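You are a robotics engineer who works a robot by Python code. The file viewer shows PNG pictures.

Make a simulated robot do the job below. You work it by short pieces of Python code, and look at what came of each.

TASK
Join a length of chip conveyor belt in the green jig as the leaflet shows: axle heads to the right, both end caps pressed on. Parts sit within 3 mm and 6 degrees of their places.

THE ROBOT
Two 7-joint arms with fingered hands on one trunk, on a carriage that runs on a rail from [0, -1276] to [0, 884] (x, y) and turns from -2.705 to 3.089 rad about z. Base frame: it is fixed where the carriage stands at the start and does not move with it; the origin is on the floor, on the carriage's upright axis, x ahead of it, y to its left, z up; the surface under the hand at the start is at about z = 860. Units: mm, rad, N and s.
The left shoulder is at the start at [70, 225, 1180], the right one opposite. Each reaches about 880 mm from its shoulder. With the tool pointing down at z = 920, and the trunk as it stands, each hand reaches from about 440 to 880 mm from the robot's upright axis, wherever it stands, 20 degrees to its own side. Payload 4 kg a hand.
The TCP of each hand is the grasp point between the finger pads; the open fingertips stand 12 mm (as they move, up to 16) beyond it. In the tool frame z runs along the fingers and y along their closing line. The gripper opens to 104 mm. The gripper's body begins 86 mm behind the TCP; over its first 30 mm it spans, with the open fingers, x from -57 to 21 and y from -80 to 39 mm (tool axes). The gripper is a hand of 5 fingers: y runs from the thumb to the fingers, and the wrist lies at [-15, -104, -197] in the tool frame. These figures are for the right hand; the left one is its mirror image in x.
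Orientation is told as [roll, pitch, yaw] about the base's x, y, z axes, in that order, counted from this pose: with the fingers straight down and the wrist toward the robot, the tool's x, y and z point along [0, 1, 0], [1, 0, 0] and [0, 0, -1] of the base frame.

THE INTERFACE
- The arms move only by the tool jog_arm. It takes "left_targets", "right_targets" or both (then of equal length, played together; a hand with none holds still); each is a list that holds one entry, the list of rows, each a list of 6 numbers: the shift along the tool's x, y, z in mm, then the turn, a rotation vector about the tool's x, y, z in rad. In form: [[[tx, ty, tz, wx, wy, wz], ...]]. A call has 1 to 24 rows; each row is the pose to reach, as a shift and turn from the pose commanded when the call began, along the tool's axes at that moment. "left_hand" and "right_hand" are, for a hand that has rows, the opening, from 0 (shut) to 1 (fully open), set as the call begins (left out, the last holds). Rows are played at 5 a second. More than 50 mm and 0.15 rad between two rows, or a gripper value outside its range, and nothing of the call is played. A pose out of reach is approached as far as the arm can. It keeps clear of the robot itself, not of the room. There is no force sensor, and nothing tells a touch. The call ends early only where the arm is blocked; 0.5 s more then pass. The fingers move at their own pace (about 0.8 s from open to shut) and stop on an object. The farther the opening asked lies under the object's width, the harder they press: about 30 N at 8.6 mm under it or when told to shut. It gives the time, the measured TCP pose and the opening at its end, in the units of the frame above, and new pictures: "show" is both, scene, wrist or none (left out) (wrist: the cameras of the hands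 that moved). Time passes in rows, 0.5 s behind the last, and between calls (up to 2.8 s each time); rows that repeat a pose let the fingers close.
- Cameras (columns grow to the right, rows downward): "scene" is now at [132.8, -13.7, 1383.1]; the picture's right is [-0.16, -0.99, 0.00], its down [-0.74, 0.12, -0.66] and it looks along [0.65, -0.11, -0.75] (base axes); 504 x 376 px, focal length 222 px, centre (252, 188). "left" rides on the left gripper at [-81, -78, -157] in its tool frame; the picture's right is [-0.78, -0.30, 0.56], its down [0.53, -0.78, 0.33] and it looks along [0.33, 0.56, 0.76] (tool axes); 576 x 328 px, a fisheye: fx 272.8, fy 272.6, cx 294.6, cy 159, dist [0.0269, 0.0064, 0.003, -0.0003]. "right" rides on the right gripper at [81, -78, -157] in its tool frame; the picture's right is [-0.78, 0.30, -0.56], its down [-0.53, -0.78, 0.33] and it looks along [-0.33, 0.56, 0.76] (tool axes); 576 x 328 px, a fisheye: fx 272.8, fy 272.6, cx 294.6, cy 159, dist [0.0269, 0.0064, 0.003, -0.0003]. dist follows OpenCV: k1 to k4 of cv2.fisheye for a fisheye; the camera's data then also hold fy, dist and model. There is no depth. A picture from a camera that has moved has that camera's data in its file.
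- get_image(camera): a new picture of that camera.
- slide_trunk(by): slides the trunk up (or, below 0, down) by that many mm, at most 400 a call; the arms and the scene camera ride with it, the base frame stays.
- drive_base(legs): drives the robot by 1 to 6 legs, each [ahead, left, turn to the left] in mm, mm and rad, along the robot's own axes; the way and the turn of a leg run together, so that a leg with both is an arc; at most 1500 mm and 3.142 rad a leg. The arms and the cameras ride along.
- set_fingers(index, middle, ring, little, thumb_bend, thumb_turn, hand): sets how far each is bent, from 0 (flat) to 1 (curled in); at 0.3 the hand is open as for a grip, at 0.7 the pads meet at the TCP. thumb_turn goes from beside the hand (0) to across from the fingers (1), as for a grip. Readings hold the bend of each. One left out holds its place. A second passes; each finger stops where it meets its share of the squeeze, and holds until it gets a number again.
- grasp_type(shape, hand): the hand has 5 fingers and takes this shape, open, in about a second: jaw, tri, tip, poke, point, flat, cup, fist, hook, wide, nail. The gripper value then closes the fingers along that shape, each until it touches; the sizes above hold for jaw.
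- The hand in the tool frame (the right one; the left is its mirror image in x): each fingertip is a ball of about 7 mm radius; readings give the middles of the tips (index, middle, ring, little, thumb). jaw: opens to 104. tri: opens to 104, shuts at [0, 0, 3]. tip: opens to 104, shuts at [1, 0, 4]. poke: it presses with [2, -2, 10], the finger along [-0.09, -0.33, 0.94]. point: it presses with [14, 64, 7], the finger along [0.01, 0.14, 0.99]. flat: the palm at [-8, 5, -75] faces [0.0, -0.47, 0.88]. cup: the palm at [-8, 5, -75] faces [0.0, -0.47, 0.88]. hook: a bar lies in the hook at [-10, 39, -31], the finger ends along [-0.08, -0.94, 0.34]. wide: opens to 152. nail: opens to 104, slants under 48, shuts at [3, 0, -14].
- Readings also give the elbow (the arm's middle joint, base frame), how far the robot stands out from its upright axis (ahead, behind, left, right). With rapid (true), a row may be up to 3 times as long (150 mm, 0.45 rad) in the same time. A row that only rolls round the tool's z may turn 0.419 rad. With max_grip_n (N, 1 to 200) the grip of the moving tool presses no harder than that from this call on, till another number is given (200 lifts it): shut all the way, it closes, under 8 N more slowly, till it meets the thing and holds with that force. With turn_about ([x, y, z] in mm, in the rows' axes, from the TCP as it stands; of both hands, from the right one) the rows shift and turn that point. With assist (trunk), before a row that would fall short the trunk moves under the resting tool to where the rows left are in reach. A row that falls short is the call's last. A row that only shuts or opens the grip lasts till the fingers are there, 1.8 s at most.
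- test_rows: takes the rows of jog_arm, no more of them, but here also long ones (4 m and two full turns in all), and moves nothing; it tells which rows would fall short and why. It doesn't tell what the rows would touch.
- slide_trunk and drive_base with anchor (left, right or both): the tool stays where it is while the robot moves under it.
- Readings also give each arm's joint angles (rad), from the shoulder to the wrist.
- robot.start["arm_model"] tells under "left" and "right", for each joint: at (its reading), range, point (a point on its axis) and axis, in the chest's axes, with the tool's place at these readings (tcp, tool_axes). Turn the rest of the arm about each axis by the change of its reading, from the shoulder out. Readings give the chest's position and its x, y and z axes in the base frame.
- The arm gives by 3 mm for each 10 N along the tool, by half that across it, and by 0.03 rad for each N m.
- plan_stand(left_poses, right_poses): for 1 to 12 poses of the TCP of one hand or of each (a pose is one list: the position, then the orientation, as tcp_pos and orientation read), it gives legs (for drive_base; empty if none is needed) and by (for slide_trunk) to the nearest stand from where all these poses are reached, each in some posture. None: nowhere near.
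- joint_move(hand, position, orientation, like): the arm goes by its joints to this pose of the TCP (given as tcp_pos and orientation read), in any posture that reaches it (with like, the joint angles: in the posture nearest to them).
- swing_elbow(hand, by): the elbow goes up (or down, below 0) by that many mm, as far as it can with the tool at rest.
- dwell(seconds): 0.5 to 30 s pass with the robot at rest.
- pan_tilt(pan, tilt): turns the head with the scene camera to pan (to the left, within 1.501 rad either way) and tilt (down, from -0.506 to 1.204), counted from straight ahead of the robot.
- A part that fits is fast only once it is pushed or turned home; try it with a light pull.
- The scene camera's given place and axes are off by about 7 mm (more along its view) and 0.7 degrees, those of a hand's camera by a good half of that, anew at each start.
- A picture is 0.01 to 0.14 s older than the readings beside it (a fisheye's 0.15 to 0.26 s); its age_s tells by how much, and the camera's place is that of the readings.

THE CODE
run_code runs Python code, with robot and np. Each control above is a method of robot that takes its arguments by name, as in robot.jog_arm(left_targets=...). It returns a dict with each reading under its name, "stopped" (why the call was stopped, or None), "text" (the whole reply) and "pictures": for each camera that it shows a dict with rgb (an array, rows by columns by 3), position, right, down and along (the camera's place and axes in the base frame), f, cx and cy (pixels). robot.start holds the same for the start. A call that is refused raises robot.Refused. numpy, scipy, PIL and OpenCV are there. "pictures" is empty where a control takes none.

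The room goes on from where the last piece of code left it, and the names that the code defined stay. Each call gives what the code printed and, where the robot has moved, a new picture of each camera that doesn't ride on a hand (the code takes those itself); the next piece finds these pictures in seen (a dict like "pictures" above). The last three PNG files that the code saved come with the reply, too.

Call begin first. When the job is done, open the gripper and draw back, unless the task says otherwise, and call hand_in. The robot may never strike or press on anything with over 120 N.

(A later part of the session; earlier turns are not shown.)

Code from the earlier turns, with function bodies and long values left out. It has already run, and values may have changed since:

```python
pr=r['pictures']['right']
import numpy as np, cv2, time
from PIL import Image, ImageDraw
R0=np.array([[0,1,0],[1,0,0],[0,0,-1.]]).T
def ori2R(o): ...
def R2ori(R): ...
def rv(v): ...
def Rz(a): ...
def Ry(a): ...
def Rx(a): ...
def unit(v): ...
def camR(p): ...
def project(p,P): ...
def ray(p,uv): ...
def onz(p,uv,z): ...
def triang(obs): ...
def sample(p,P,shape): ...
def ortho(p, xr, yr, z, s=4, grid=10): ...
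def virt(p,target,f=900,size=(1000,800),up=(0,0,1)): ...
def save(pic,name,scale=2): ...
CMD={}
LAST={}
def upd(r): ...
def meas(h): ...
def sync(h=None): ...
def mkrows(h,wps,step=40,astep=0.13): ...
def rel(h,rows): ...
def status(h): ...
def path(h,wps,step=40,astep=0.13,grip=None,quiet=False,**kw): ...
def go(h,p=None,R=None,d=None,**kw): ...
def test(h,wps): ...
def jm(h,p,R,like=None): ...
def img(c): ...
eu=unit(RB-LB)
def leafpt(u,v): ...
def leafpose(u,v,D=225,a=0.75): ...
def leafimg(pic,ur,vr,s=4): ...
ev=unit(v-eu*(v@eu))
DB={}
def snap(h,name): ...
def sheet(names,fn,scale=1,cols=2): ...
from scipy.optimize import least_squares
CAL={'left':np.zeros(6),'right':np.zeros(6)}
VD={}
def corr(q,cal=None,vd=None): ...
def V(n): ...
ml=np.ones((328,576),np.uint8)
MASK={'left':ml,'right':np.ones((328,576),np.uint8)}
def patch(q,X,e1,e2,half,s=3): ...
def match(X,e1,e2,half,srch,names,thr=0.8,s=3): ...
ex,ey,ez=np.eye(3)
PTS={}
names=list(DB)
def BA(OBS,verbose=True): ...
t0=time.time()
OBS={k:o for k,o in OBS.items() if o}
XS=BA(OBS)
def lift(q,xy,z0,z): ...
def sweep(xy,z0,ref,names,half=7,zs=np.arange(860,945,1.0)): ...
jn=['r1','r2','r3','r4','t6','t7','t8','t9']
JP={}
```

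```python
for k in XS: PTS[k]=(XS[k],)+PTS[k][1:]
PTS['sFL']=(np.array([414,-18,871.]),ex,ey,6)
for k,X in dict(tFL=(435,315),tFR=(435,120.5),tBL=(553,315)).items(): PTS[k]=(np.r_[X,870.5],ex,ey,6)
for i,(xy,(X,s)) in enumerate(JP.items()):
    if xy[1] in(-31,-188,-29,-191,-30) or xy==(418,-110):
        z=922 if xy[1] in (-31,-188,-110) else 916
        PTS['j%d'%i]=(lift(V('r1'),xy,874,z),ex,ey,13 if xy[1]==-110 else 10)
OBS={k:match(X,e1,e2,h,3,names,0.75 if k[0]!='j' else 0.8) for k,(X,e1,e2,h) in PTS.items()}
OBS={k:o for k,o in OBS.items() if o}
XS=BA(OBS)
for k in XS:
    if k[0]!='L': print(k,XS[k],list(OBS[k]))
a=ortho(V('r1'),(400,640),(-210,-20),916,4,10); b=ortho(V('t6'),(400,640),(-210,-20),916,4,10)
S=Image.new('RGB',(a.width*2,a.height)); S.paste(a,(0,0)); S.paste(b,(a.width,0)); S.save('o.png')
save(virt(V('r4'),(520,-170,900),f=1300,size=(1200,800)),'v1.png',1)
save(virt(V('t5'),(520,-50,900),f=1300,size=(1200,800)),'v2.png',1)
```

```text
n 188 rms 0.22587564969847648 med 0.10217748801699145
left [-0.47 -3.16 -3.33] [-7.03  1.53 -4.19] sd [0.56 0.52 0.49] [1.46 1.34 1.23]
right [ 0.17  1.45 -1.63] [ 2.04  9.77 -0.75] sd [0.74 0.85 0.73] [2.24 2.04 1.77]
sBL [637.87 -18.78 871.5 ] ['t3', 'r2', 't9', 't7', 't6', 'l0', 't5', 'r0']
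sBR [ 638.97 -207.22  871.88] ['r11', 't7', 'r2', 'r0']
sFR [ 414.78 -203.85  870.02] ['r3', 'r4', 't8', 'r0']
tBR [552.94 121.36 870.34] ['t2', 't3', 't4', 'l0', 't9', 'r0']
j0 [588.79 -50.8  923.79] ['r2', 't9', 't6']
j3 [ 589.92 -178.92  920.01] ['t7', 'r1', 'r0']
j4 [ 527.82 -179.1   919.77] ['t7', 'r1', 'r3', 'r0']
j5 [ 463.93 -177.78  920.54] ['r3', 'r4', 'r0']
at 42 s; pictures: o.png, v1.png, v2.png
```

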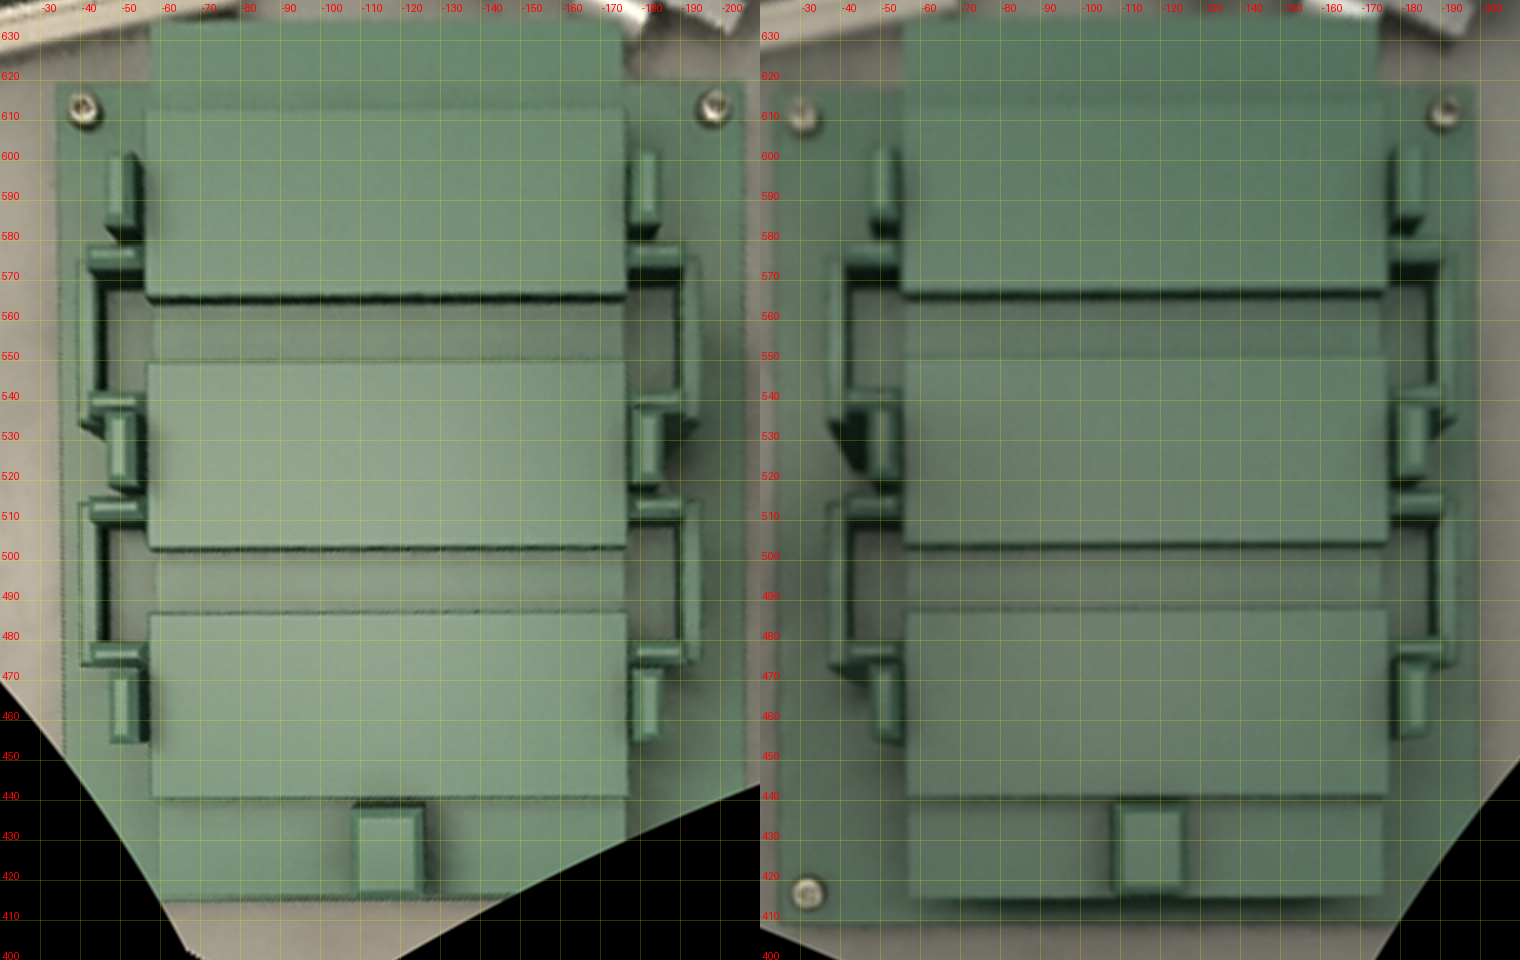

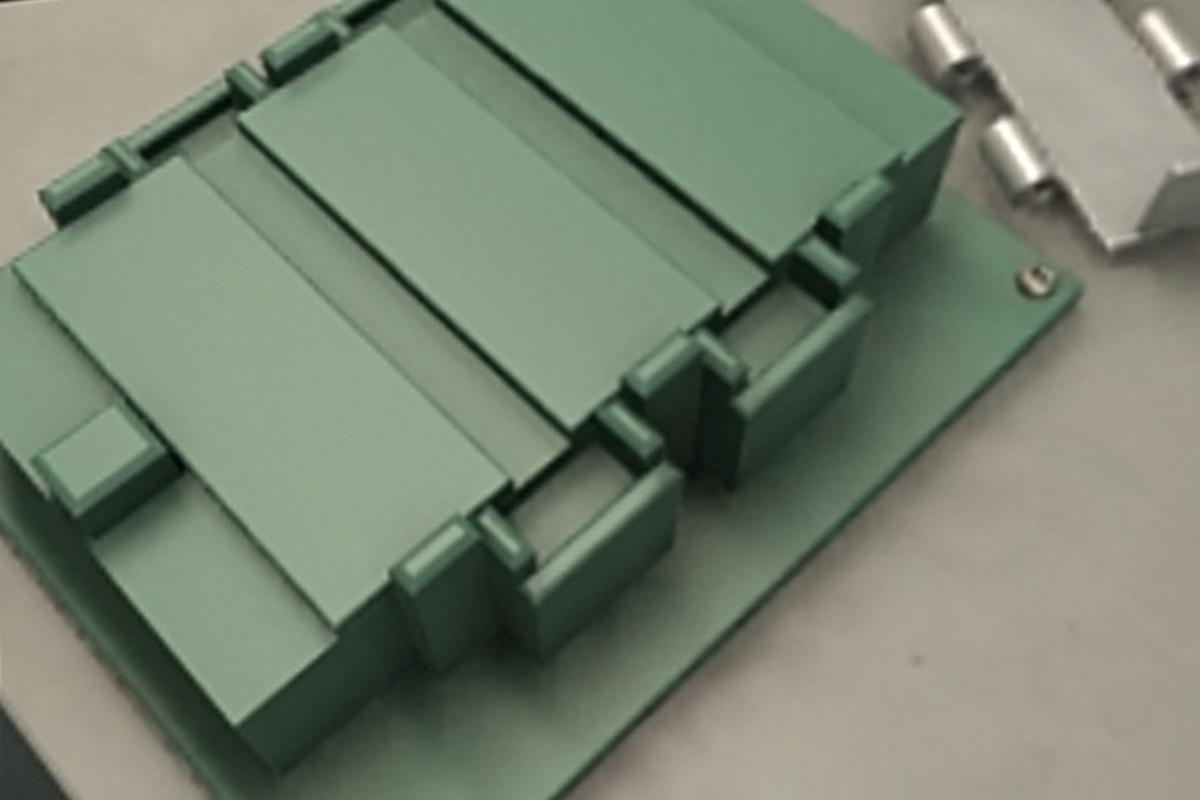

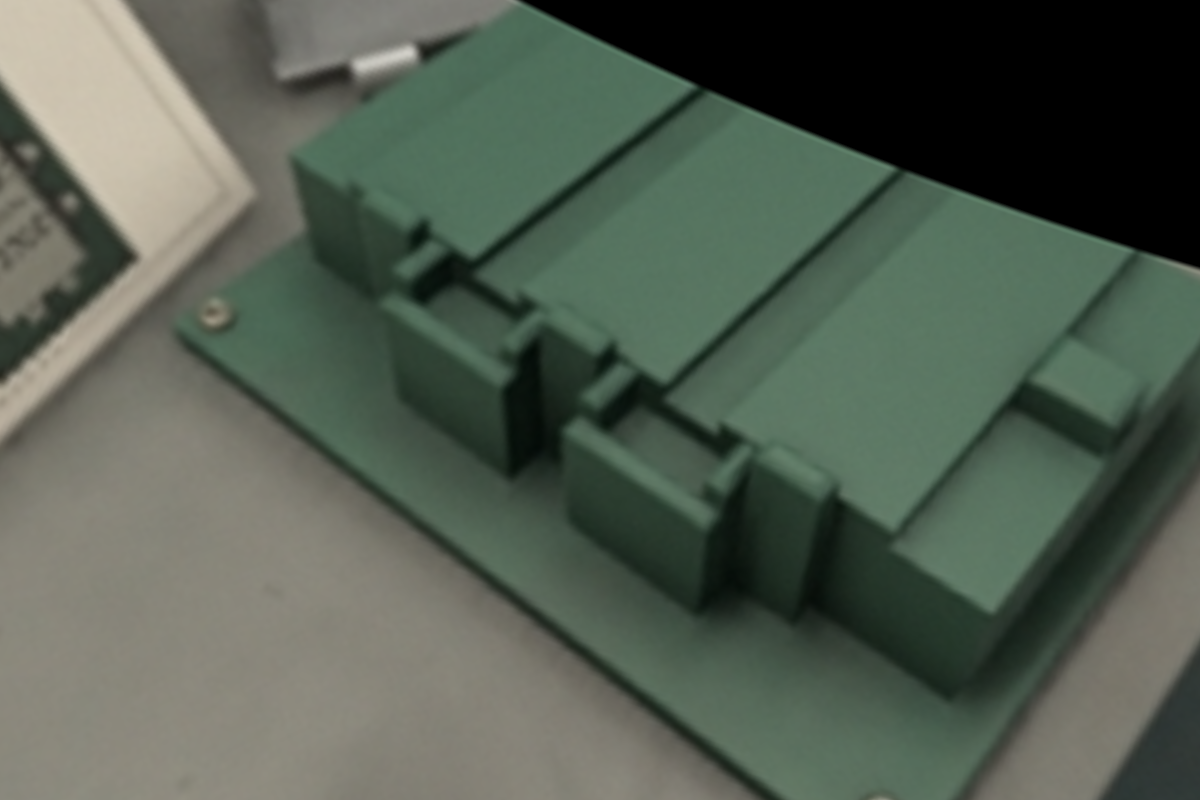

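```python
def hcat(ims,fn):
    S=Image.new('RGB',(sum(i.width for i in ims),max(i.height for i in ims))); x=0
    for i in ims: S.paste(i,(x,0)); x+=i.width
    S.save(fn)
hcat([ortho(V('r5'),(410,570),(-490,-340),868,5,10),ortho(V('r6'),(410,570),(-490,-340),868,5,10)],'o1.png')
hcat([ortho(V('r11'),(640,780),(-250,-90),868,5,10),ortho(V('r9'),(720,880),(-540,-390),868,5,10)],'o2.png')
hcat([Image.fromarray(virt(V('r7'),(700,-190,875),f=2200,size=(700,700))['rgb']),Image.fromarray(virt(V('r7'),(800,-460,875),f=1900,size=(800,700))['rgb'])],'o3.png')
```

```text
at 42 s; pictures: o1.png, o2.png, o3.png
```

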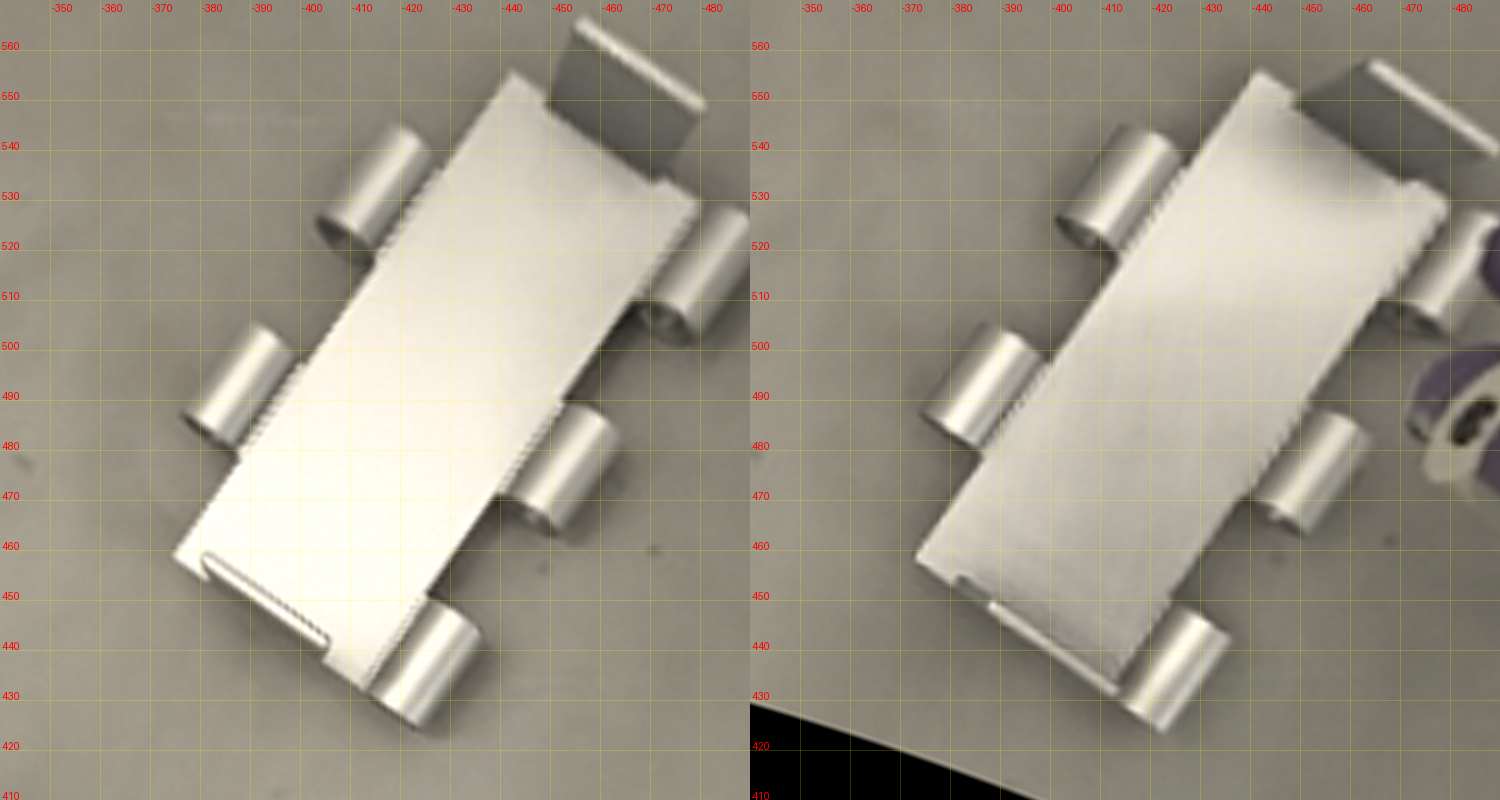

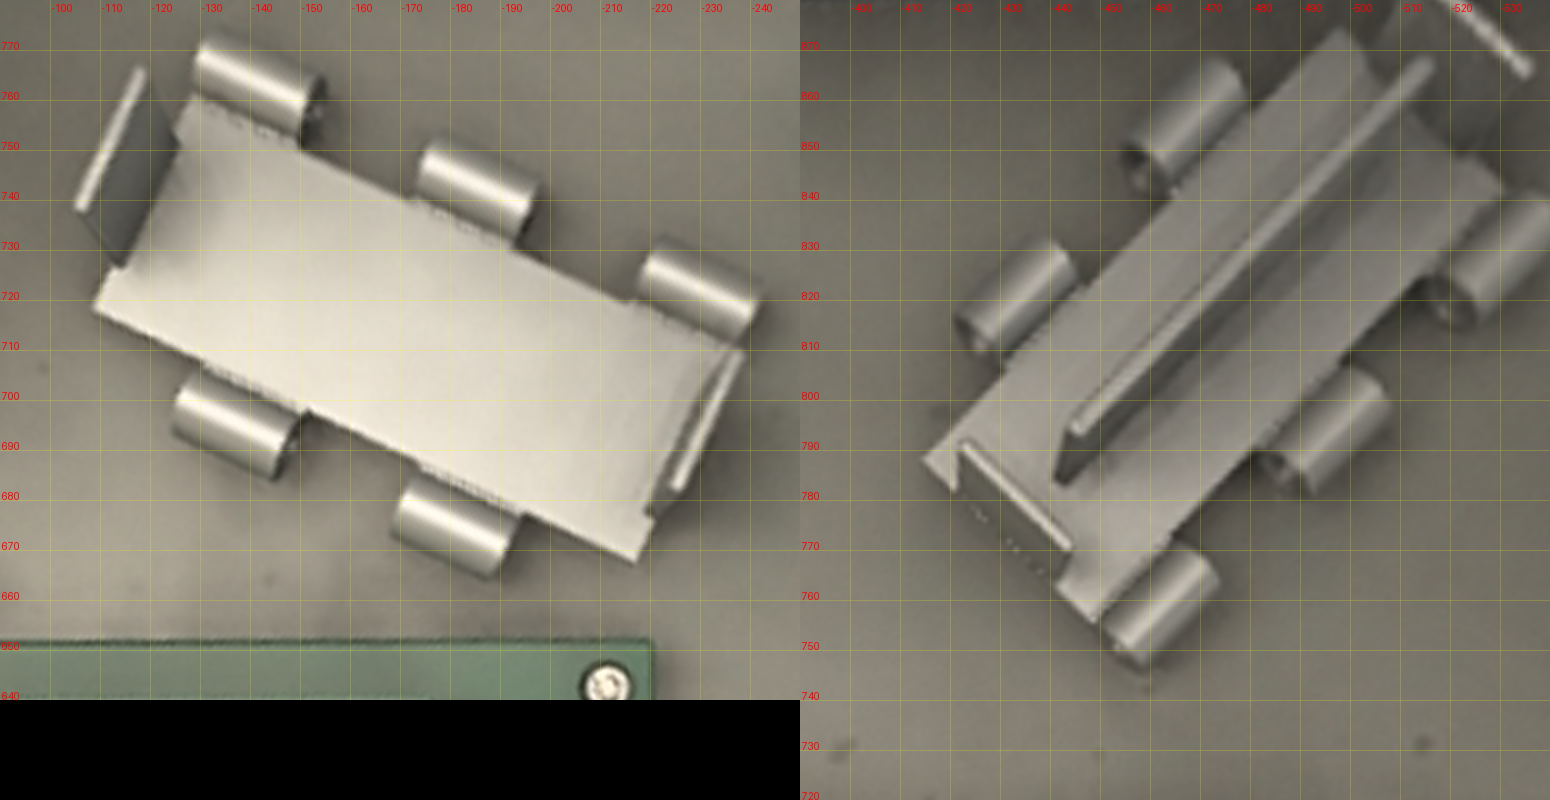

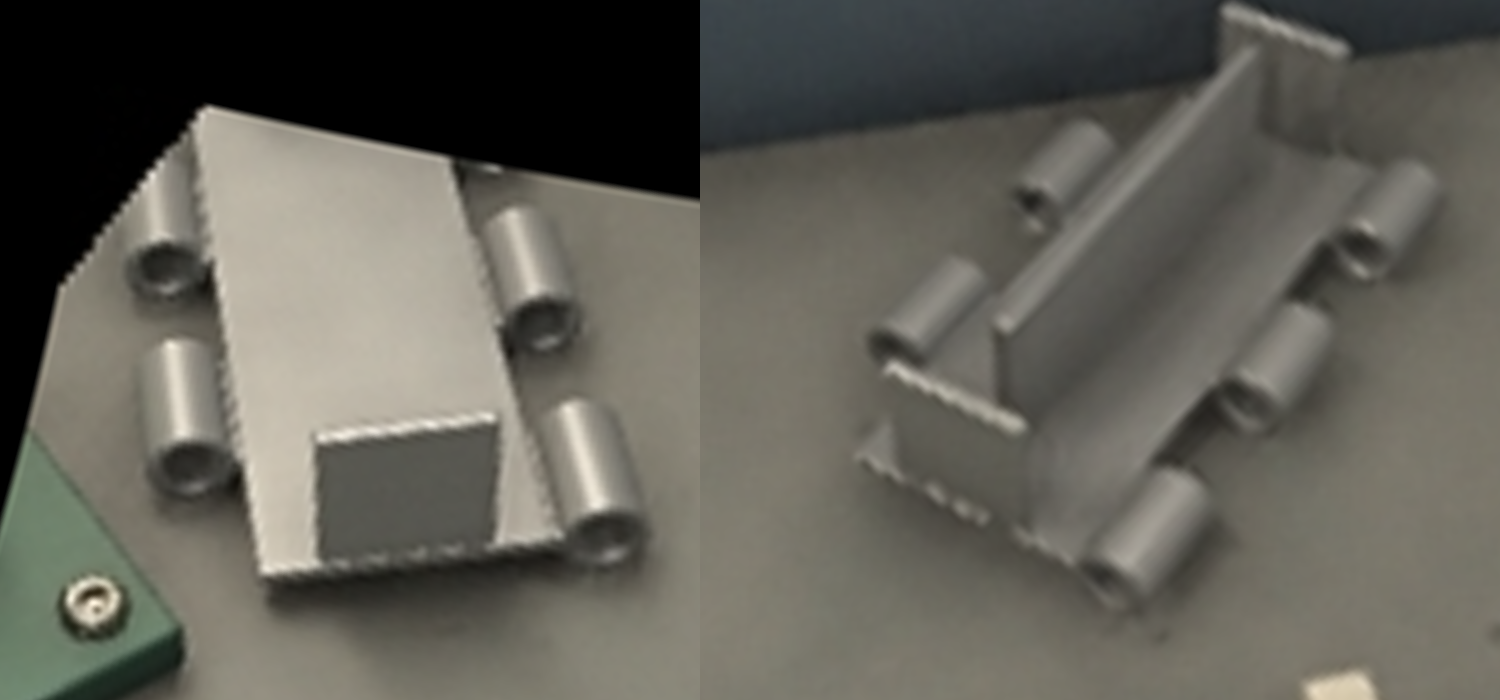

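```python
go('right',[650,-300,1050],R0)
go('right',[520,-380,1150],R0)
j=np.array(LAST['right_joint angles']); print(j)
like=j.copy(); like[4]+=np.pi; like[5]*=-1; like[6]+=np.pi
try:
    jm('right',[520,-380,1150],R0,like)
except robot.Refused as e: print(e)
```

```text
right t=43.0 tcp [ 648.4 -300.6 1051. ] err [-1.6 -0.6  1. ] rerr [-0.005, -0.004, -0.003] gap 4.8 stop None
right t=44.6 tcp [ 519.3 -377.6 1149.9] err [-0.7  2.4 -0.1] rerr [-0.005, -0.004, -0.003] gap 4.8 stop None
[ 1.6   1.29 -1.06  1.89 -1.76  1.54 -2.58]
right t=50.1 tcp [ 520.  -380.2 1150.4] err [ 0.  -0.2  0.4] rerr [0.002, -0.003, -0.003] gap 4.8 stop None
[1.485, 1.283, -0.946, 1.894, 1.363, -1.548, 0.553]
at 50 s; pictures: scene
```

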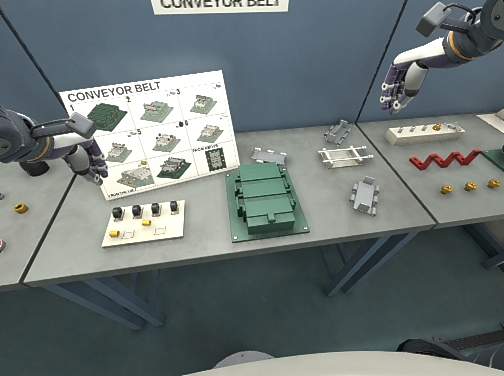

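```python
def ok(h,P,R):
    r=robot.test_rows(**{h+'_targets':[rel(h,[(np.array(P,float),R)])]})
    g='every row is in reach' in r['text']
    if not g: print(r['text'].split('\n')[0])
    return g
go('left',[480,330,1080],R0,quiet=True)
views2=[('c1',[630,-80,1000],R0),('c2',[660,-70,1020],Ry(-0.6)@R0),('c3',[600,0,1010],Rz(-0.5)@Ry(-0.3)@R0),('c4',[640,-30,1000],Rx(0.5)@R0),('c5',[700,-110,1010],Rz(0.8)@R0),('c6',[690,-110,1010],Rz(1.0)@Ry(-0.6)@R0),('c7',[620,-120,990],Rz(1.57)@R0),('c8',[620,-120,990],Rz(1.57)@Ry(-0.5)@R0)]
for nm,P,R in views2:
    if not ok('right',P,R): continue
    go('right',P,R); snap('right',nm); print(LAST['right_joint angles'])
sheet([v[0] for v in views2],'s.png',1.3)
```

```text
right t=53.4 tcp [628.9 -79.5 998.8] err [-1.1  0.5 -1.2] rerr [0.0, 0.0, -0.001] gap 4.8 stop None
[1.349, 0.487, -1.239, 1.669, 0.817, -1.511, 1.075]
right t=55.2 tcp [ 659.6  -69.9 1019.9] err [-0.4  0.1 -0.1] rerr [-0.001, 0.001, -0.001] gap 4.8 stop None
[1.26, 0.552, -1.384, 1.885, 0.117, -1.344, 1.384]
right t=56.6 tcp [ 599.1    0.3 1010.4] err [-0.9  0.3  0.4] rerr [-0.001, -0.004, -0.005] gap 4.8 stop None
[1.349, 0.126, -1.361, 1.641, 0.386, -2.009, 1.648]
right t=58.6 tcp [ 638.9  -31.  1000. ] err [-1.1 -1.   0. ] rerr [0.001, -0.001, 0.004] gap 4.8 stop None
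[1.138, 0.522, -1.019, 1.665, 0.901, -1.173, 1.154]
right t=60.6 tcp [ 700.2 -110.7 1010.2] err [ 0.2 -0.7  0.2] rerr [0.001, 0.004, 0.004] gap 4.8 stop None
[1.346, 0.459, -1.063, 1.185, 1.335, -1.225, -0.185]
right t=62.1 tcp [ 690.  -110.3 1009.8] err [ 0.  -0.3 -0.2] rerr [0.0, -0.003, -0.002] gap 4.8 stop None
[0.969, 0.625, -0.757, 1.388, 1.717, -0.796, -0.731]
right t=63.9 tcp [ 619.  -118.8  991.6] err [-1.   1.2  1.6] rerr [-0.004, 0.001, 0.004] gap 4.8 stop None
[1.293, 0.515, -1.026, 1.215, 1.719, -1.478, -0.942]
right t=65.2 tcp [ 621.  -120.5  991.3] err [ 1.  -0.5  1.3] rerr [0.006, 0.003, -0.004] gap 4.8 stop None
[1.052, 0.56, -0.759, 1.155, 2.023, -1.374, -1.204]
at 65 s; pictures: scene, s.png
```

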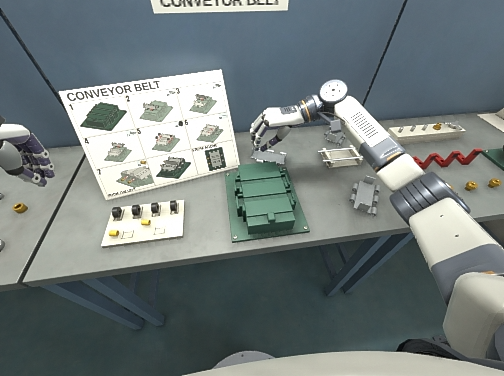

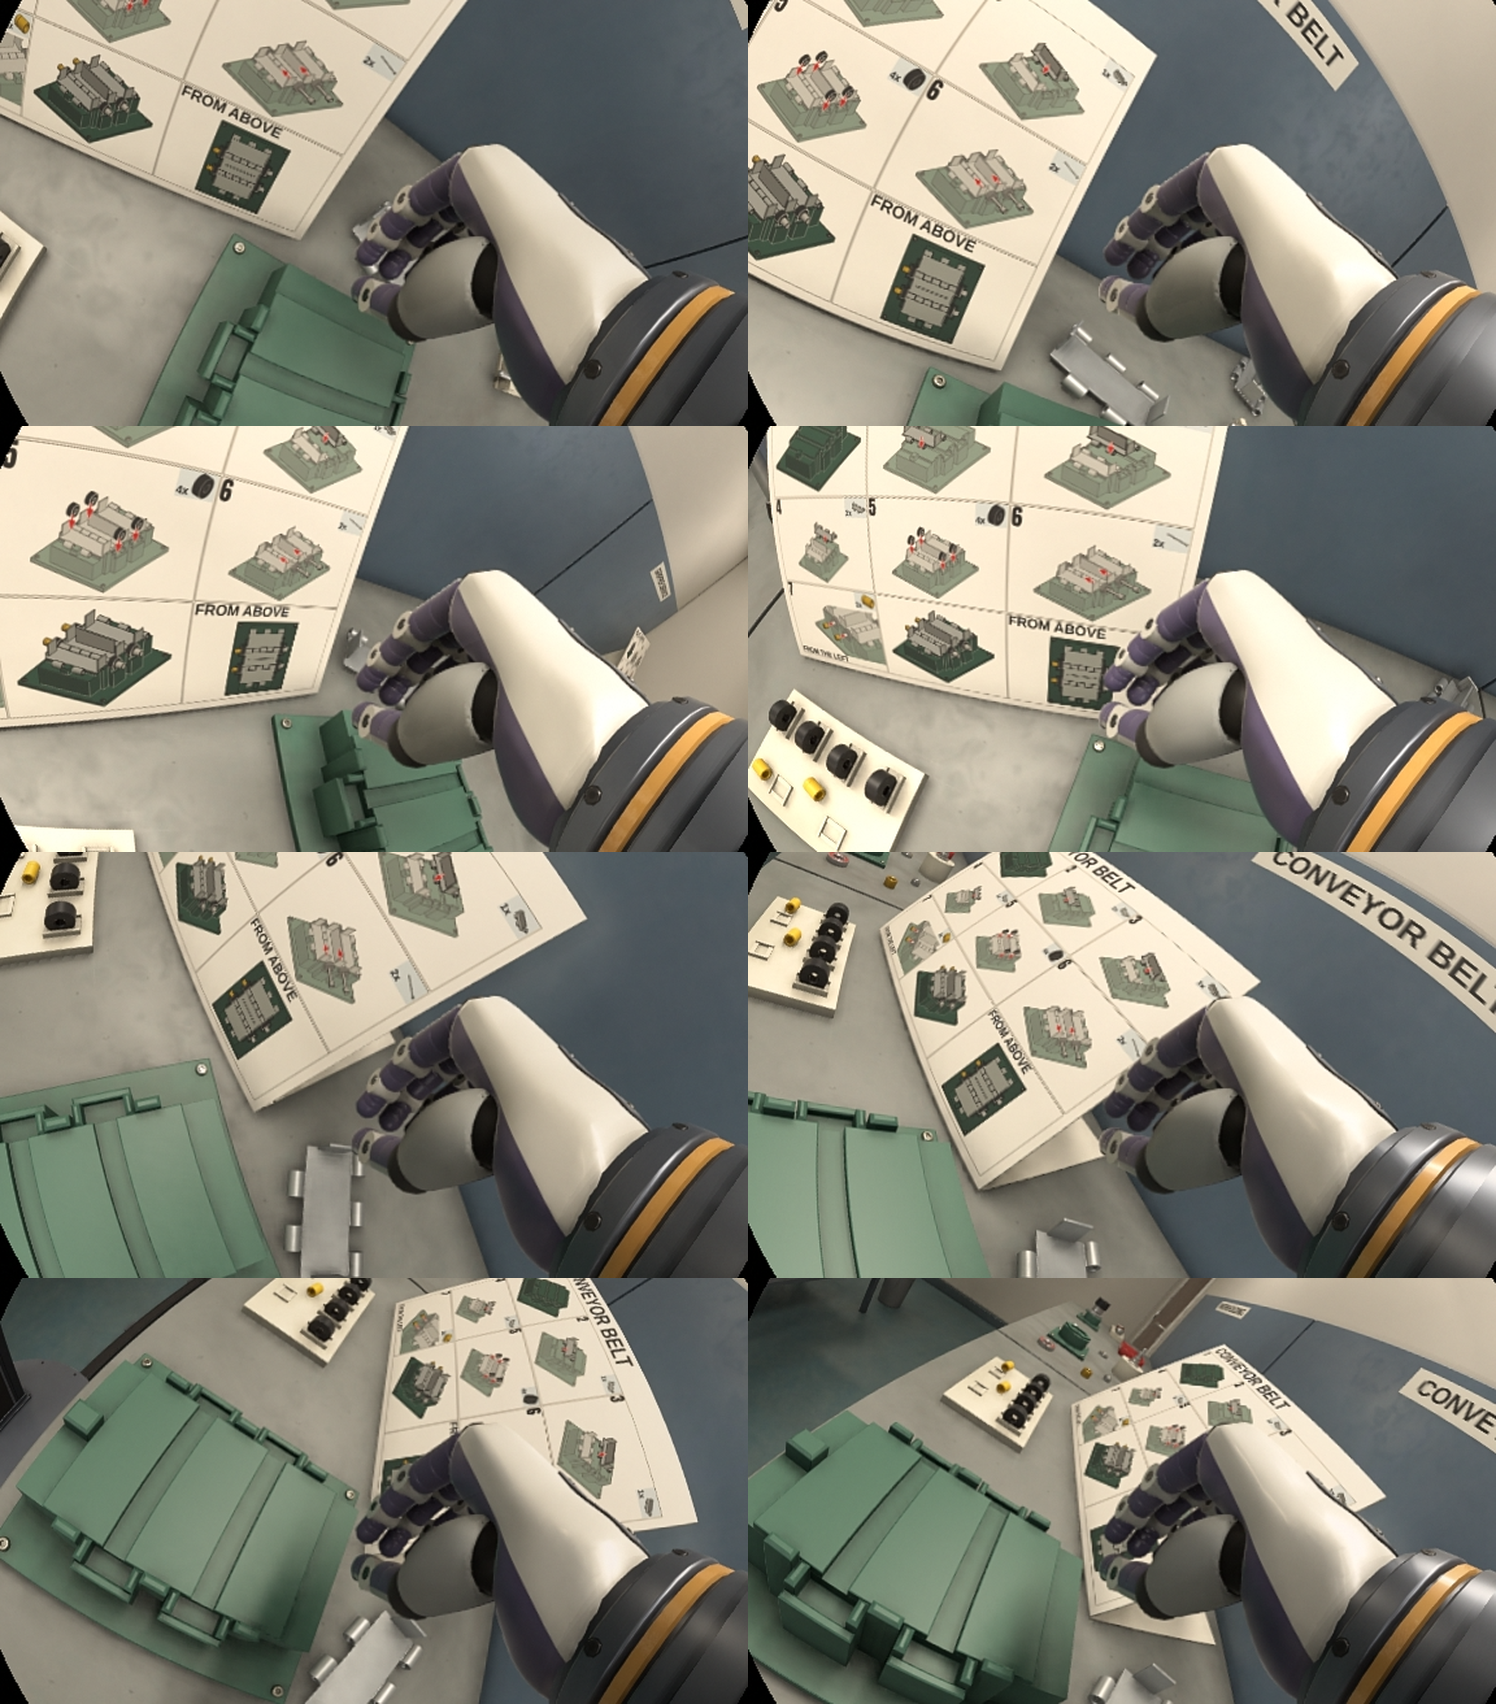

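```python
names=list(DB)
LX=np.array([XS[k] for k in XS if k[0]=='L']); c=LX.mean(0); n=np.linalg.svd(LX-c)[2][2]; n*=np.sign(n[2]); print(n,np.std((LX-c)@n))
eu=unit(eu-n*(eu@n)); ev=np.cross(n,eu)
PTS2={k:PTS[k] for k in PTS if k[0] in 's'}
for k in PTS2:
    if k in XS: PTS2[k]=(XS[k],ex,ey,6)
for k in PTS:
    if k[0]=='L':
        X=PTS[k][0]; X=X-n*((X-c)@n); PTS2[k]=(X,eu,ev,13)
OBS={k:match(X,e1,e2,h,3,names,0.85 if k[0]=='L' else 0.7) for k,(X,e1,e2,h) in PTS2.items()}
OBS={k:o for k,o in OBS.items() if len(o)>=4}
t0=time.time()
XS=BA(OBS); print(time.time()-t0)
for k in XS:
    if k[0]!='L': print(k,XS[k],list(OBS[k]))
for n_ in VD: print(n_,VD[n_][:3],VD[n_][3:]*1000)
```

```text
[-0.85 -0.18  0.5 ] 0.8332769718335391
n 279 rms 0.3383112070332677 med 0.0870171196531544
left [-0.19 -3.09 -3.94] [-3.37  2.06 -4.24] sd [0.42 0.43 0.39] [1.2  1.15 1.07]
right [-0.25  0.56 -2.53] [-1.58 11.9  -0.87] sd [0.51 0.5  0.42] [1.42 1.42 1.13]
24.746049165725708
sBL [637.67 -19.15 872.27] ['t3', 'c1', 'c2', 'r2', 't9', 't7', 'c3', 't6', 'l0', 't5', 'r0']
sBR [ 638.5  -207.45  872.38] ['r11', 't7', 'r2', 'r0']
sFR [ 414.27 -204.05  871.4 ] ['r3', 'r4', 't8', 'r0']
l0 [-0.94  0.63 -1.33] [-0.08  1.86  0.86]
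la [ 0.42 -0.93 -0.08] [-0.03  1.    1.06]
lb [ 0.66 -0.99  2.76] [ 1.11 -3.25  0.94]
lc [-0.12 -0.24 -0.06] [-0.26  0.19 -0.78]
r0 [-0.13 -0.27  0.34] [ 0.77 -0.29 -0.15]
r1 [ 0.09 -0.6  -0.26] [-1.04  0.51 -2.25]
r11 [ 0.07  0.36 -0.04] [ 0.76 -0.19 -0.46]
r2 [-0.79  0.47 -0.43] [-0.7   2.52  4.46]
r3 [ 0.67 -0.24  0.1 ] [ 1.09 -1.8  -7.01]
t1 [0.26 0.32 2.58] [-2.13 -6.4   1.29]
t2 [ 0.89  0.49 -0.83] [ 0.37  0.87 -0.89]
t3 [-1.33 -0.1  -1.89] [-2.16  2.87 -3.86]
t4 [0.22 0.6  0.26] [ 1.68 -0.77  0.39]
t5 [ 0.33  2.65 -0.39] [-2.77  0.84 14.06]
t6 [-0.79 -0.94 -0.37] [ 1.72  1.72 -2.7 ]
t7 [-0.62 -0.24  0.35] [-0.65  0.67 -0.8 ]
t8 [ 0.59 -0.42 -0.22] [-0.45  0.2  -0.52]
t9 [ 0.56 -1.24  0.19] [ 0.44  1.53 -7.9 ]
r4 [0.33 0.18 0.04] [ 0.57 -0.84 -0.8 ]
c1 [-0.85 -0.45  0.09] [-0.76  2.03  0.82]
c2 [-0.21  0.88 -0.37] [ 0.59 -0.19  2.45]
c3 [ 0.26 -0.08  0.41] [-1.04 -3.07  6.27]
c4 [ 0.5  -0.45  0.3 ] [-2.47  1.16  1.56]
c5 [0.37 1.75 0.2 ] [ 2.3  -1.75 -2.86]
c6 [-0.21 -0.53 -1.1 ] [-3.11  1.51 -0.65]
at 65 s; pictures: none, as the robot has not moved
```

```python
def snap(h,name,w=0.6):
    if w: upd(robot.dwell(seconds=w))
    q=img(h); q['tcp']=meas(h); q['cmd']=CMD[h]; q['h']=h; DB[name]=q; VD.pop(name,None); return q
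old=DB['c8']; q=snap('right','c8')
print(q['position']-old['position'],q['along']-old['along'],np.abs(q['rgb'].astype(int)-old['rgb']).mean()); status('right')
g=lambda q:cv2.cvtColor(q['rgb'][60:300,0:250],cv2.COLOR_RGB2GRAY).astype(np.float32)
print(cv2.phaseCorrelate(g(old),g(q)))
OLD=dict(DB); DB.clear(); DB['c8']=q; VD.clear()
for nm,P,R in views2[::-1][1:]+[('r1',[550,-220,980],R0),('r2',[560,-170,985],Rz(-0.6)@R0),('r3',[560,-190,985],Rz(0.6)@R0),('r4',[520,-330,1000],Rz(0.3)@R0)]:
    if not ok('right',P,R): continue
    go('right',P,R,quiet=True); snap('right',nm); status('right')
go('right',[500,-400,1050],R0,quiet=True)
```

```text
[-0.5  0.9  1.1] [-0.  0. -0.] 7.205032252145438
right t=65.8 tcp [ 620.2 -118.7  989.2] err [ 0.2  1.3 -0.8] rerr [0.002, 0.002, -0.005] gap 4.8 stop None
((-0.36065922761981994, 1.3428222893093391), 0.9926171890258789)
right t=67.7 tcp [ 620.1 -119.9  989.8] err [ 0.1  0.1 -0.2] rerr [-0.001, -0.002, -0.003] gap 4.8 stop None
right t=70.1 tcp [ 689.5 -110.5 1010.1] err [-0.5 -0.5  0.1] rerr [0.001, 0.0, -0.0] gap 4.8 stop None
right t=72.4 tcp [ 700.2 -110.1 1010. ] err [ 0.2 -0.1  0. ] rerr [0.002, -0.001, 0.002] gap 4.8 stop None
right t=75.0 tcp [640.7 -29.8 999.5] err [ 0.7  0.2 -0.5] rerr [0.001, 0.001, 0.001] gap 4.8 stop None
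right t=77.5 tcp [ 599.4   -0.  1008.5] err [-0.6 -0.  -1.5] rerr [-0.002, 0.002, 0.0] gap 4.8 stop None
right t=79.6 tcp [ 659.4  -70.3 1020.2] err [-0.6 -0.3  0.2] rerr [0.0, 0.002, -0.001] gap 4.8 stop None
right t=81.7 tcp [ 630.1  -80.4 1000.6] err [ 0.1 -0.4  0.6] rerr [0.002, -0.005, 0.0] gap 4.8 stop None
right t=83.8 tcp [ 549.2 -220.   979.1] err [-0.8  0.  -0.9] rerr [0.0, 0.002, -0.001] gap 4.8 stop None
right t=86.1 tcp [ 559.5 -169.2  985.5] err [-0.5  0.8  0.5] rerr [0.001, 0.0, -0.0] gap 4.8 stop None
right t=89.1 tcp [ 560.5 -190.2  984.2] err [ 0.5 -0.2 -0.8] rerr [-0.0, 0.002, -0.002] gap 4.8 stop None
right t=91.0 tcp [ 521.8 -329.4  999.6] err [ 1.8  0.6 -0.4] rerr [0.003, -0.005, 0.003] gap 4.8 stop None
at 92 s; pictures: scene
```

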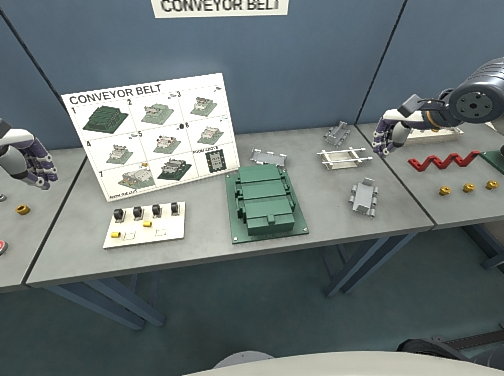

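```python
vl=[('la',)+leafpose(320,140,235),('lb',)+leafpose(270,70,225,a=0.6),('lc',)+leafpose(90,80,225,a=0.6),('t1',[510,310,945],R0),('t2',[520,230,960],Rz(0.6)@R0),('t3',[560,170,980],Rz(1.1)@R0),('t4',[500,130,990],R0),('t5',[500,130,990],Rz(-0.6)@R0),('t6',[520,0,1000],R0),('t7',[560,-60,985],Rz(0.6)@R0),('t9',[580,0,975],R0),('t8',[560,-40,985],Rz(-0.6)@R0),('t10',[600,60,1000],Rx(-0.5)@R0),('t11',[620,100,1010],Rz(-0.5)@Ry(-0.4)@R0)]
go('left',[520,200,1080],R0,quiet=True)
for nm,P,R in vl:
    if not ok('left',P,R): continue
    go('left',P,R,quiet=True); snap('left',nm); status('left')
go('left',[500,150,1050],R0,quiet=True)
go('left',[480,330,1080],R0,quiet=True)
names=list(DB)
for k in XS: PTS2[k]=(XS[k],)+PTS2[k][1:]
OBS={k:match(X,e1,e2,h,3,names,0.85 if k[0]=='L' else 0.7) for k,(X,e1,e2,h) in PTS2.items()}
OBS={k:o for k,o in OBS.items() if len(o)>=4}
XS=BA(OBS)
for k in XS:
    if k[0]!='L': print(k,XS[k],list(OBS[k]))
for n_ in VD: print(n_,VD[n_][:3],VD[n_][3:]*1000)
```

```text
left t=96.5 tcp [ 655.3  120.7 1046.2] err [-0.18 -0.28 -0.41] rerr [0.0, 0.002, -0.003] gap 3.0 stop None
left t=98.8 tcp [625.3 167.3 985.8] err [-0.88  0.98 -0.09] rerr [0.0, 0.002, 0.005] gap 3.0 stop None
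left t=101.1 tcp [594.  345.5 995.7] err [-0.11  1.98  1.33] rerr [0.0, 0.002, 0.005] gap 3.0 stop None
left t=103.3 tcp [509.  310.3 946.5] err [-1.   0.3  1.5] rerr [-0.001, 0.001, 0.002] gap 3.0 stop None
left t=105.4 tcp [518.5 230.4 961.5] err [-1.5  0.4  1.5] rerr [-0.002, -0.004, -0.0] gap 3.0 stop None
left t=107.3 tcp [559.6 168.3 980.9] err [-0.4 -1.7  0.9] rerr [-0.003, 0.003, 0.003] gap 3.0 stop None
left t=110.2 tcp [499.8 130.2 991.9] err [-0.2  0.2  1.9] rerr [-0.002, -0.001, 0.002] gap 3.0 stop None
left t=112.9 tcp [499.8 130.2 991.8] err [-0.2  0.2  1.8] rerr [0.002, 0.002, 0.007] gap 3.0 stop None
left t=115.1 tcp [519.3  -1.1 999.9] err [-0.7 -1.1 -0.1] rerr [-0.002, 0.002, 0.001] gap 3.0 stop None
left t=117.7 tcp [559.4 -59.5 986.2] err [-0.6  0.5  1.2] rerr [-0.002, 0.005, -0.001] gap 3.0 stop None
left t=119.8 tcp [581.1   0.6 976.9] err [1.1 0.6 1.9] rerr [0.003, -0.0, -0.001] gap 3.0 stop None
left t=121.9 tcp [560.6 -39.9 985. ] err [0.6 0.1 0. ] rerr [0.001, 0.0, 0.004] gap 3.0 stop None
left t=124.2 tcp [ 598.7   59.8 1001.7] err [-1.3 -0.2  1.7] rerr [0.0, 0.001, 0.0] gap 3.0 stop None
left t=127.3 tcp [ 620.    99.6 1011.4] err [ 0.  -0.4  1.4] rerr [0.003, 0.005, 0.006] gap 3.0 stop None
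n 352 rms 0.35301591099485 med 0.06755257797266268
left [-0.47 -4.28 -4.03] [-5.01  1.4  -1.19] sd [0.36 0.39 0.35] [1.1  1.05 0.95]
right [ 1.46 -1.53 -2.21] [-6.49  7.74 -1.69] sd [0.42 0.43 0.38] [1.18 1.17 1.06]
sBL [638.22 -18.91 872.02] ['t3', 'r2', 'c2', 'c1', 'c5', 't9', 't10', 'c3', 't7', 't11', 't6', 't4', 't5']
sBR [ 639.26 -206.82  870.6 ] ['t7', 'c7', 'r2', 't9', 'r1', 'r4', 't6', 't8']
sFR [ 415.86 -203.79  871.22] ['r3', 'r4', 'c7', 't8', 't5']
c1 [ 0.47  0.27 -0.26] [-0.43 -0.23 -0.75]
c2 [-0.41 -0.9  -0.13] [-0.44 -0.06 -2.01]
c3 [-0.38  0.53  0.17] [-0.36 -0.54  0.85]
c4 [0.5  0.16 0.16] [ 0.03 -0.64  1.18]
c5 [-0.43 -0.1  -0.25] [0.91 2.08 0.31]
c6 [-0.97  0.06 -0.18] [0.83 1.58 0.66]
c7 [-0.13  0.73  0.19] [-0.49 -0.06  0.71]
c8 [ 0.41 -0.25 -0.27] [-1.66 -0.38 -2.13]
la [0.38 0.25 0.29] [ 1.81 -0.85  0.35]
lb [ 0.23 -0.51  0.13] [-0.2   1.47 -0.31]
lc [ 0.02 -0.    0.55] [-0.22 -0.74 -0.6 ]
r1 [0.3  0.1  0.12] [ 0.54 -0.85 -0.47]
r2 [0.45 0.01 0.02] [-0.52 -1.17 -0.31]
r3 [ 0.78 -0.01 -0.69] [-0.12 -1.14  0.14]
r4 [-0.63 -0.81  0.41] [-1.64  0.53  1.45]
t1 [-0.11  0.09  0.34] [-0.03 -0.66 -0.38]
t10 [-0.7   0.1   0.29] [-0.21  0.85 -0.32]
t11 [ 0.25 -0.36 -0.47] [-0.09 -0.41  0.18]
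t2 [ 0.05  0.04 -0.56] [-0.87  0.29  0.46]
t3 [ 0.87 -0.57 -0.19] [ 1.03  0.44 -0.84]
t4 [-0.65  0.14 -0.08] [0.4  0.66 0.8 ]
t5 [-0.34 -0.26 -0.03] [ 0.43  1.82 -0.44]
t6 [ 0.55 -0.25 -0.01] [-0.25 -0.64  0.75]
t7 [-0.4   0.67  0.54] [-0.54 -0.53  1.6 ]
t8 [ 0.69 -0.23 -0.2 ] [-0.33 -1.44 -0.84]
t9 [-0.8   1.11  0.11] [-0.15  0.84  0.3 ]
at 130 s; pictures: scene
```

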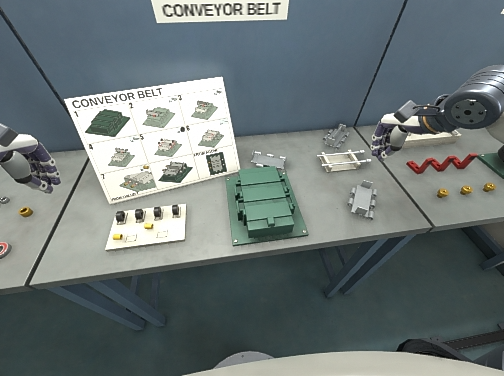

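```python
lib3=r'''
from scipy.ndimage import map_coordinates, gaussian_filter
from scipy.optimize import least_squares
def gray(q):
    if 'g' not in q:
        q['g']=gaussian_filter(q['rgb'].astype(float).mean(2),0.5)
    return q['g']
def edgepts(q,A,B,n=8,srch=2.5,pol=0,minmag=2.0,mask=True):
    # returns list of (t, uv, normal)
    G=gray(q); out=[]
    for t in (np.arange(n)+0.5)/n:
        X=A+(B-A)*t; uv=project(q,X)[0]; d=project(q,X+unit(B-A))[0]-uv
        if np.linalg.norm(d)<0.15: continue
        d=unit(d); nn=np.array([-d[1],d[0]])
        if not(4<uv[0]<G.shape[1]-5 and 4<uv[1]<G.shape[0]-5): continue
        if mask and 'h' in q and not MASK[q['h']][int(uv[1]),int(uv[0])]: continue
        s=np.arange(-srch-0.5,srch+0.51,0.25)
        pr=np.mean([map_coordinates(G,[uv[1]+s*nn[1]+k*d[1],uv[0]+s*nn[0]+k*d[0]],order=3,prefilter=False) for k in(-1,0,1)],0)
        g=(pr[4:]-pr[:-4]); ss=s[2:-2]
        g=np.abs(g) if pol==0 else g*pol
        i=int(np.argmax(g))
        if i in(0,len(g)-1) or g[i]<minmag: continue
        di=0.5*(g[i-1]-g[i+1])/(g[i-1]-2*g[i]+g[i+1])
        out.append((t,uv+nn*(ss[i]+di*0.25),nn))
    return out
def fitmodel(model,x0,views,sig,srchs=(3,2,1.5),mask=True,verbose=True):
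    # model(x,q) -> list of (A,B,n[,pol])
    x=np.array(x0,float); x0=x.copy(); sig=np.array(sig,float)
    for sr in srchs:
        obs=[]
        for q in views:
            o=[]
            for k,e in enumerate(model(x,q)):
                if e is None: continue
                for t,uv,nn in edgepts(q,e[0],e[1],e[2],sr,e[3] if len(e)>3 else 0,mask=mask): o.append((k,t,uv,nn))
            obs.append(o)
        def f(x):
            res=[]
            for q,o in zip(views,obs):
                if not o: continue
                E=model(x,q); 
                X=np.array([E[k][0]+(E[k][1]-E[k][0])*t if E[k] is not None else np.full(3,np.nan) for k,t,_,_ in o])
                r=np.sum((project(q,X)-np.array([a[2] for a in o]))*np.array([a[3] for a in o]),1)
                res.append(np.nan_to_num(r))
            r=np.concatenate(res)/0.4
            return np.r_[np.sign(r)*np.sqrt(2*np.log1p(r**2/2)),(x-x0)/sig]
        s=least_squares(f,x,x_scale=sig); x=s.x
    sd=np.sqrt(np.diag(np.linalg.pinv(s.jac.T@s.jac)))
    if verbose: print('fit',np.round(x,3).tolist(),'\n sd',np.round(sd,3).tolist(),'n',sum(map(len,obs)),'med px',round(float(np.median(abs(s.fun[:-len(x)]))*0.4),2))
    return x
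def overlay(q,edges,target,f=1200,size=(800,700),up=(1,0,0),col=(255,0,0,200),pts=()):
    v=virt(q,target,f,size,up); im=Image.fromarray(v['rgb']); d=ImageDraw.Draw(im,'RGBA')
    for e in edges:
        if e is None: continue
        uv=project(v,[e[0],e[1]]); d.line([tuple(uv[0]),tuple(uv[1])],fill=col)
    for X in pts:
        u,w=project(v,X)[0]; d.line([(u-6,w),(u+6,w)],fill=(0,255,255,255)); d.line([(u,w-6),(u,w+6)],fill=(0,255,255,255))
    return im
def circle(C,ax,r,n=24):
    ax=unit(ax); a=unit(np.cross(ax,[0.1,0.2,1])); b=np.cross(ax,a)
    P=[C+r*(a*np.cos(t)+b*np.sin(t)) for t in np.linspace(0,2*np.pi,n+1)]
    return [(P[i],P[i+1],1) for i in range(n)]
def cylsil(q,A,B,r,n=4):
    a=unit(B-A); v=q['position']-A; v=v-a*(v@a); D=np.linalg.norm(v); v=v/D; w=np.cross(a,v)
    c=r/D; s=np.sqrt(1-c*c)
    return [(A+r*(v*c+sg*w*s),B+r*(v*c+sg*w*s),n) for sg in(1,-1)]
'''
open('lib3.py','w').write(lib3); exec(lib3)
def jigmodel(x,q):
    cx,cy,z,yaw,hw,hl,pitch=x; R=Rz(yaw); C=np.array([cx,cy,z]); T=lambda a,b:C+R@np.array([a,b,0]); E=[]
    for i in(-1,0,1):
        for s in(-1,1):
            a=i*pitch+s*hw
            E.append((T(a,-55),T(a,55),8) if (q['position'][0]-(cx+a))*s<-5 else None)
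            for b0,b1 in ([(-23,-12)] if i==-1 else [(15,23)] if i==1 else []):
                E.append((T(i*pitch+b0,s*hl),T(i*pitch+b1,s*hl),3))
    return E
jv=[V(n) for n in ['r1','r2','r3','r4','c7','c8','c5','t6','t7','t8','t9']]
JX=fitmodel(jigmodel,[527,-115.5,917,0,23.2,60,63],jv,[2,2,2,.02,1,1,1],srchs=(2,1.5,1.2))
hcat([ortho(V('r1'),(400,640),(-210,-20),JX[2],4,10),ortho(V('t9'),(400,640),(-210,-20),JX[2],4,10)],'o.png')
hcat([overlay(V(n),jigmodel(JX,V(n)),JX[:3],800,(750,800)) for n in ['c7','t8']],'o2.png')
```

```text
fit [527.416, -116.405, 917.177, 0.002, 22.798, 59.865, 63.304] 
 sd [0.029, 0.053, 0.117, 0.0, 0.037, 0.057, 0.036] n 378 med px 0.22
at 130 s; pictures: o.png, o2.png
```

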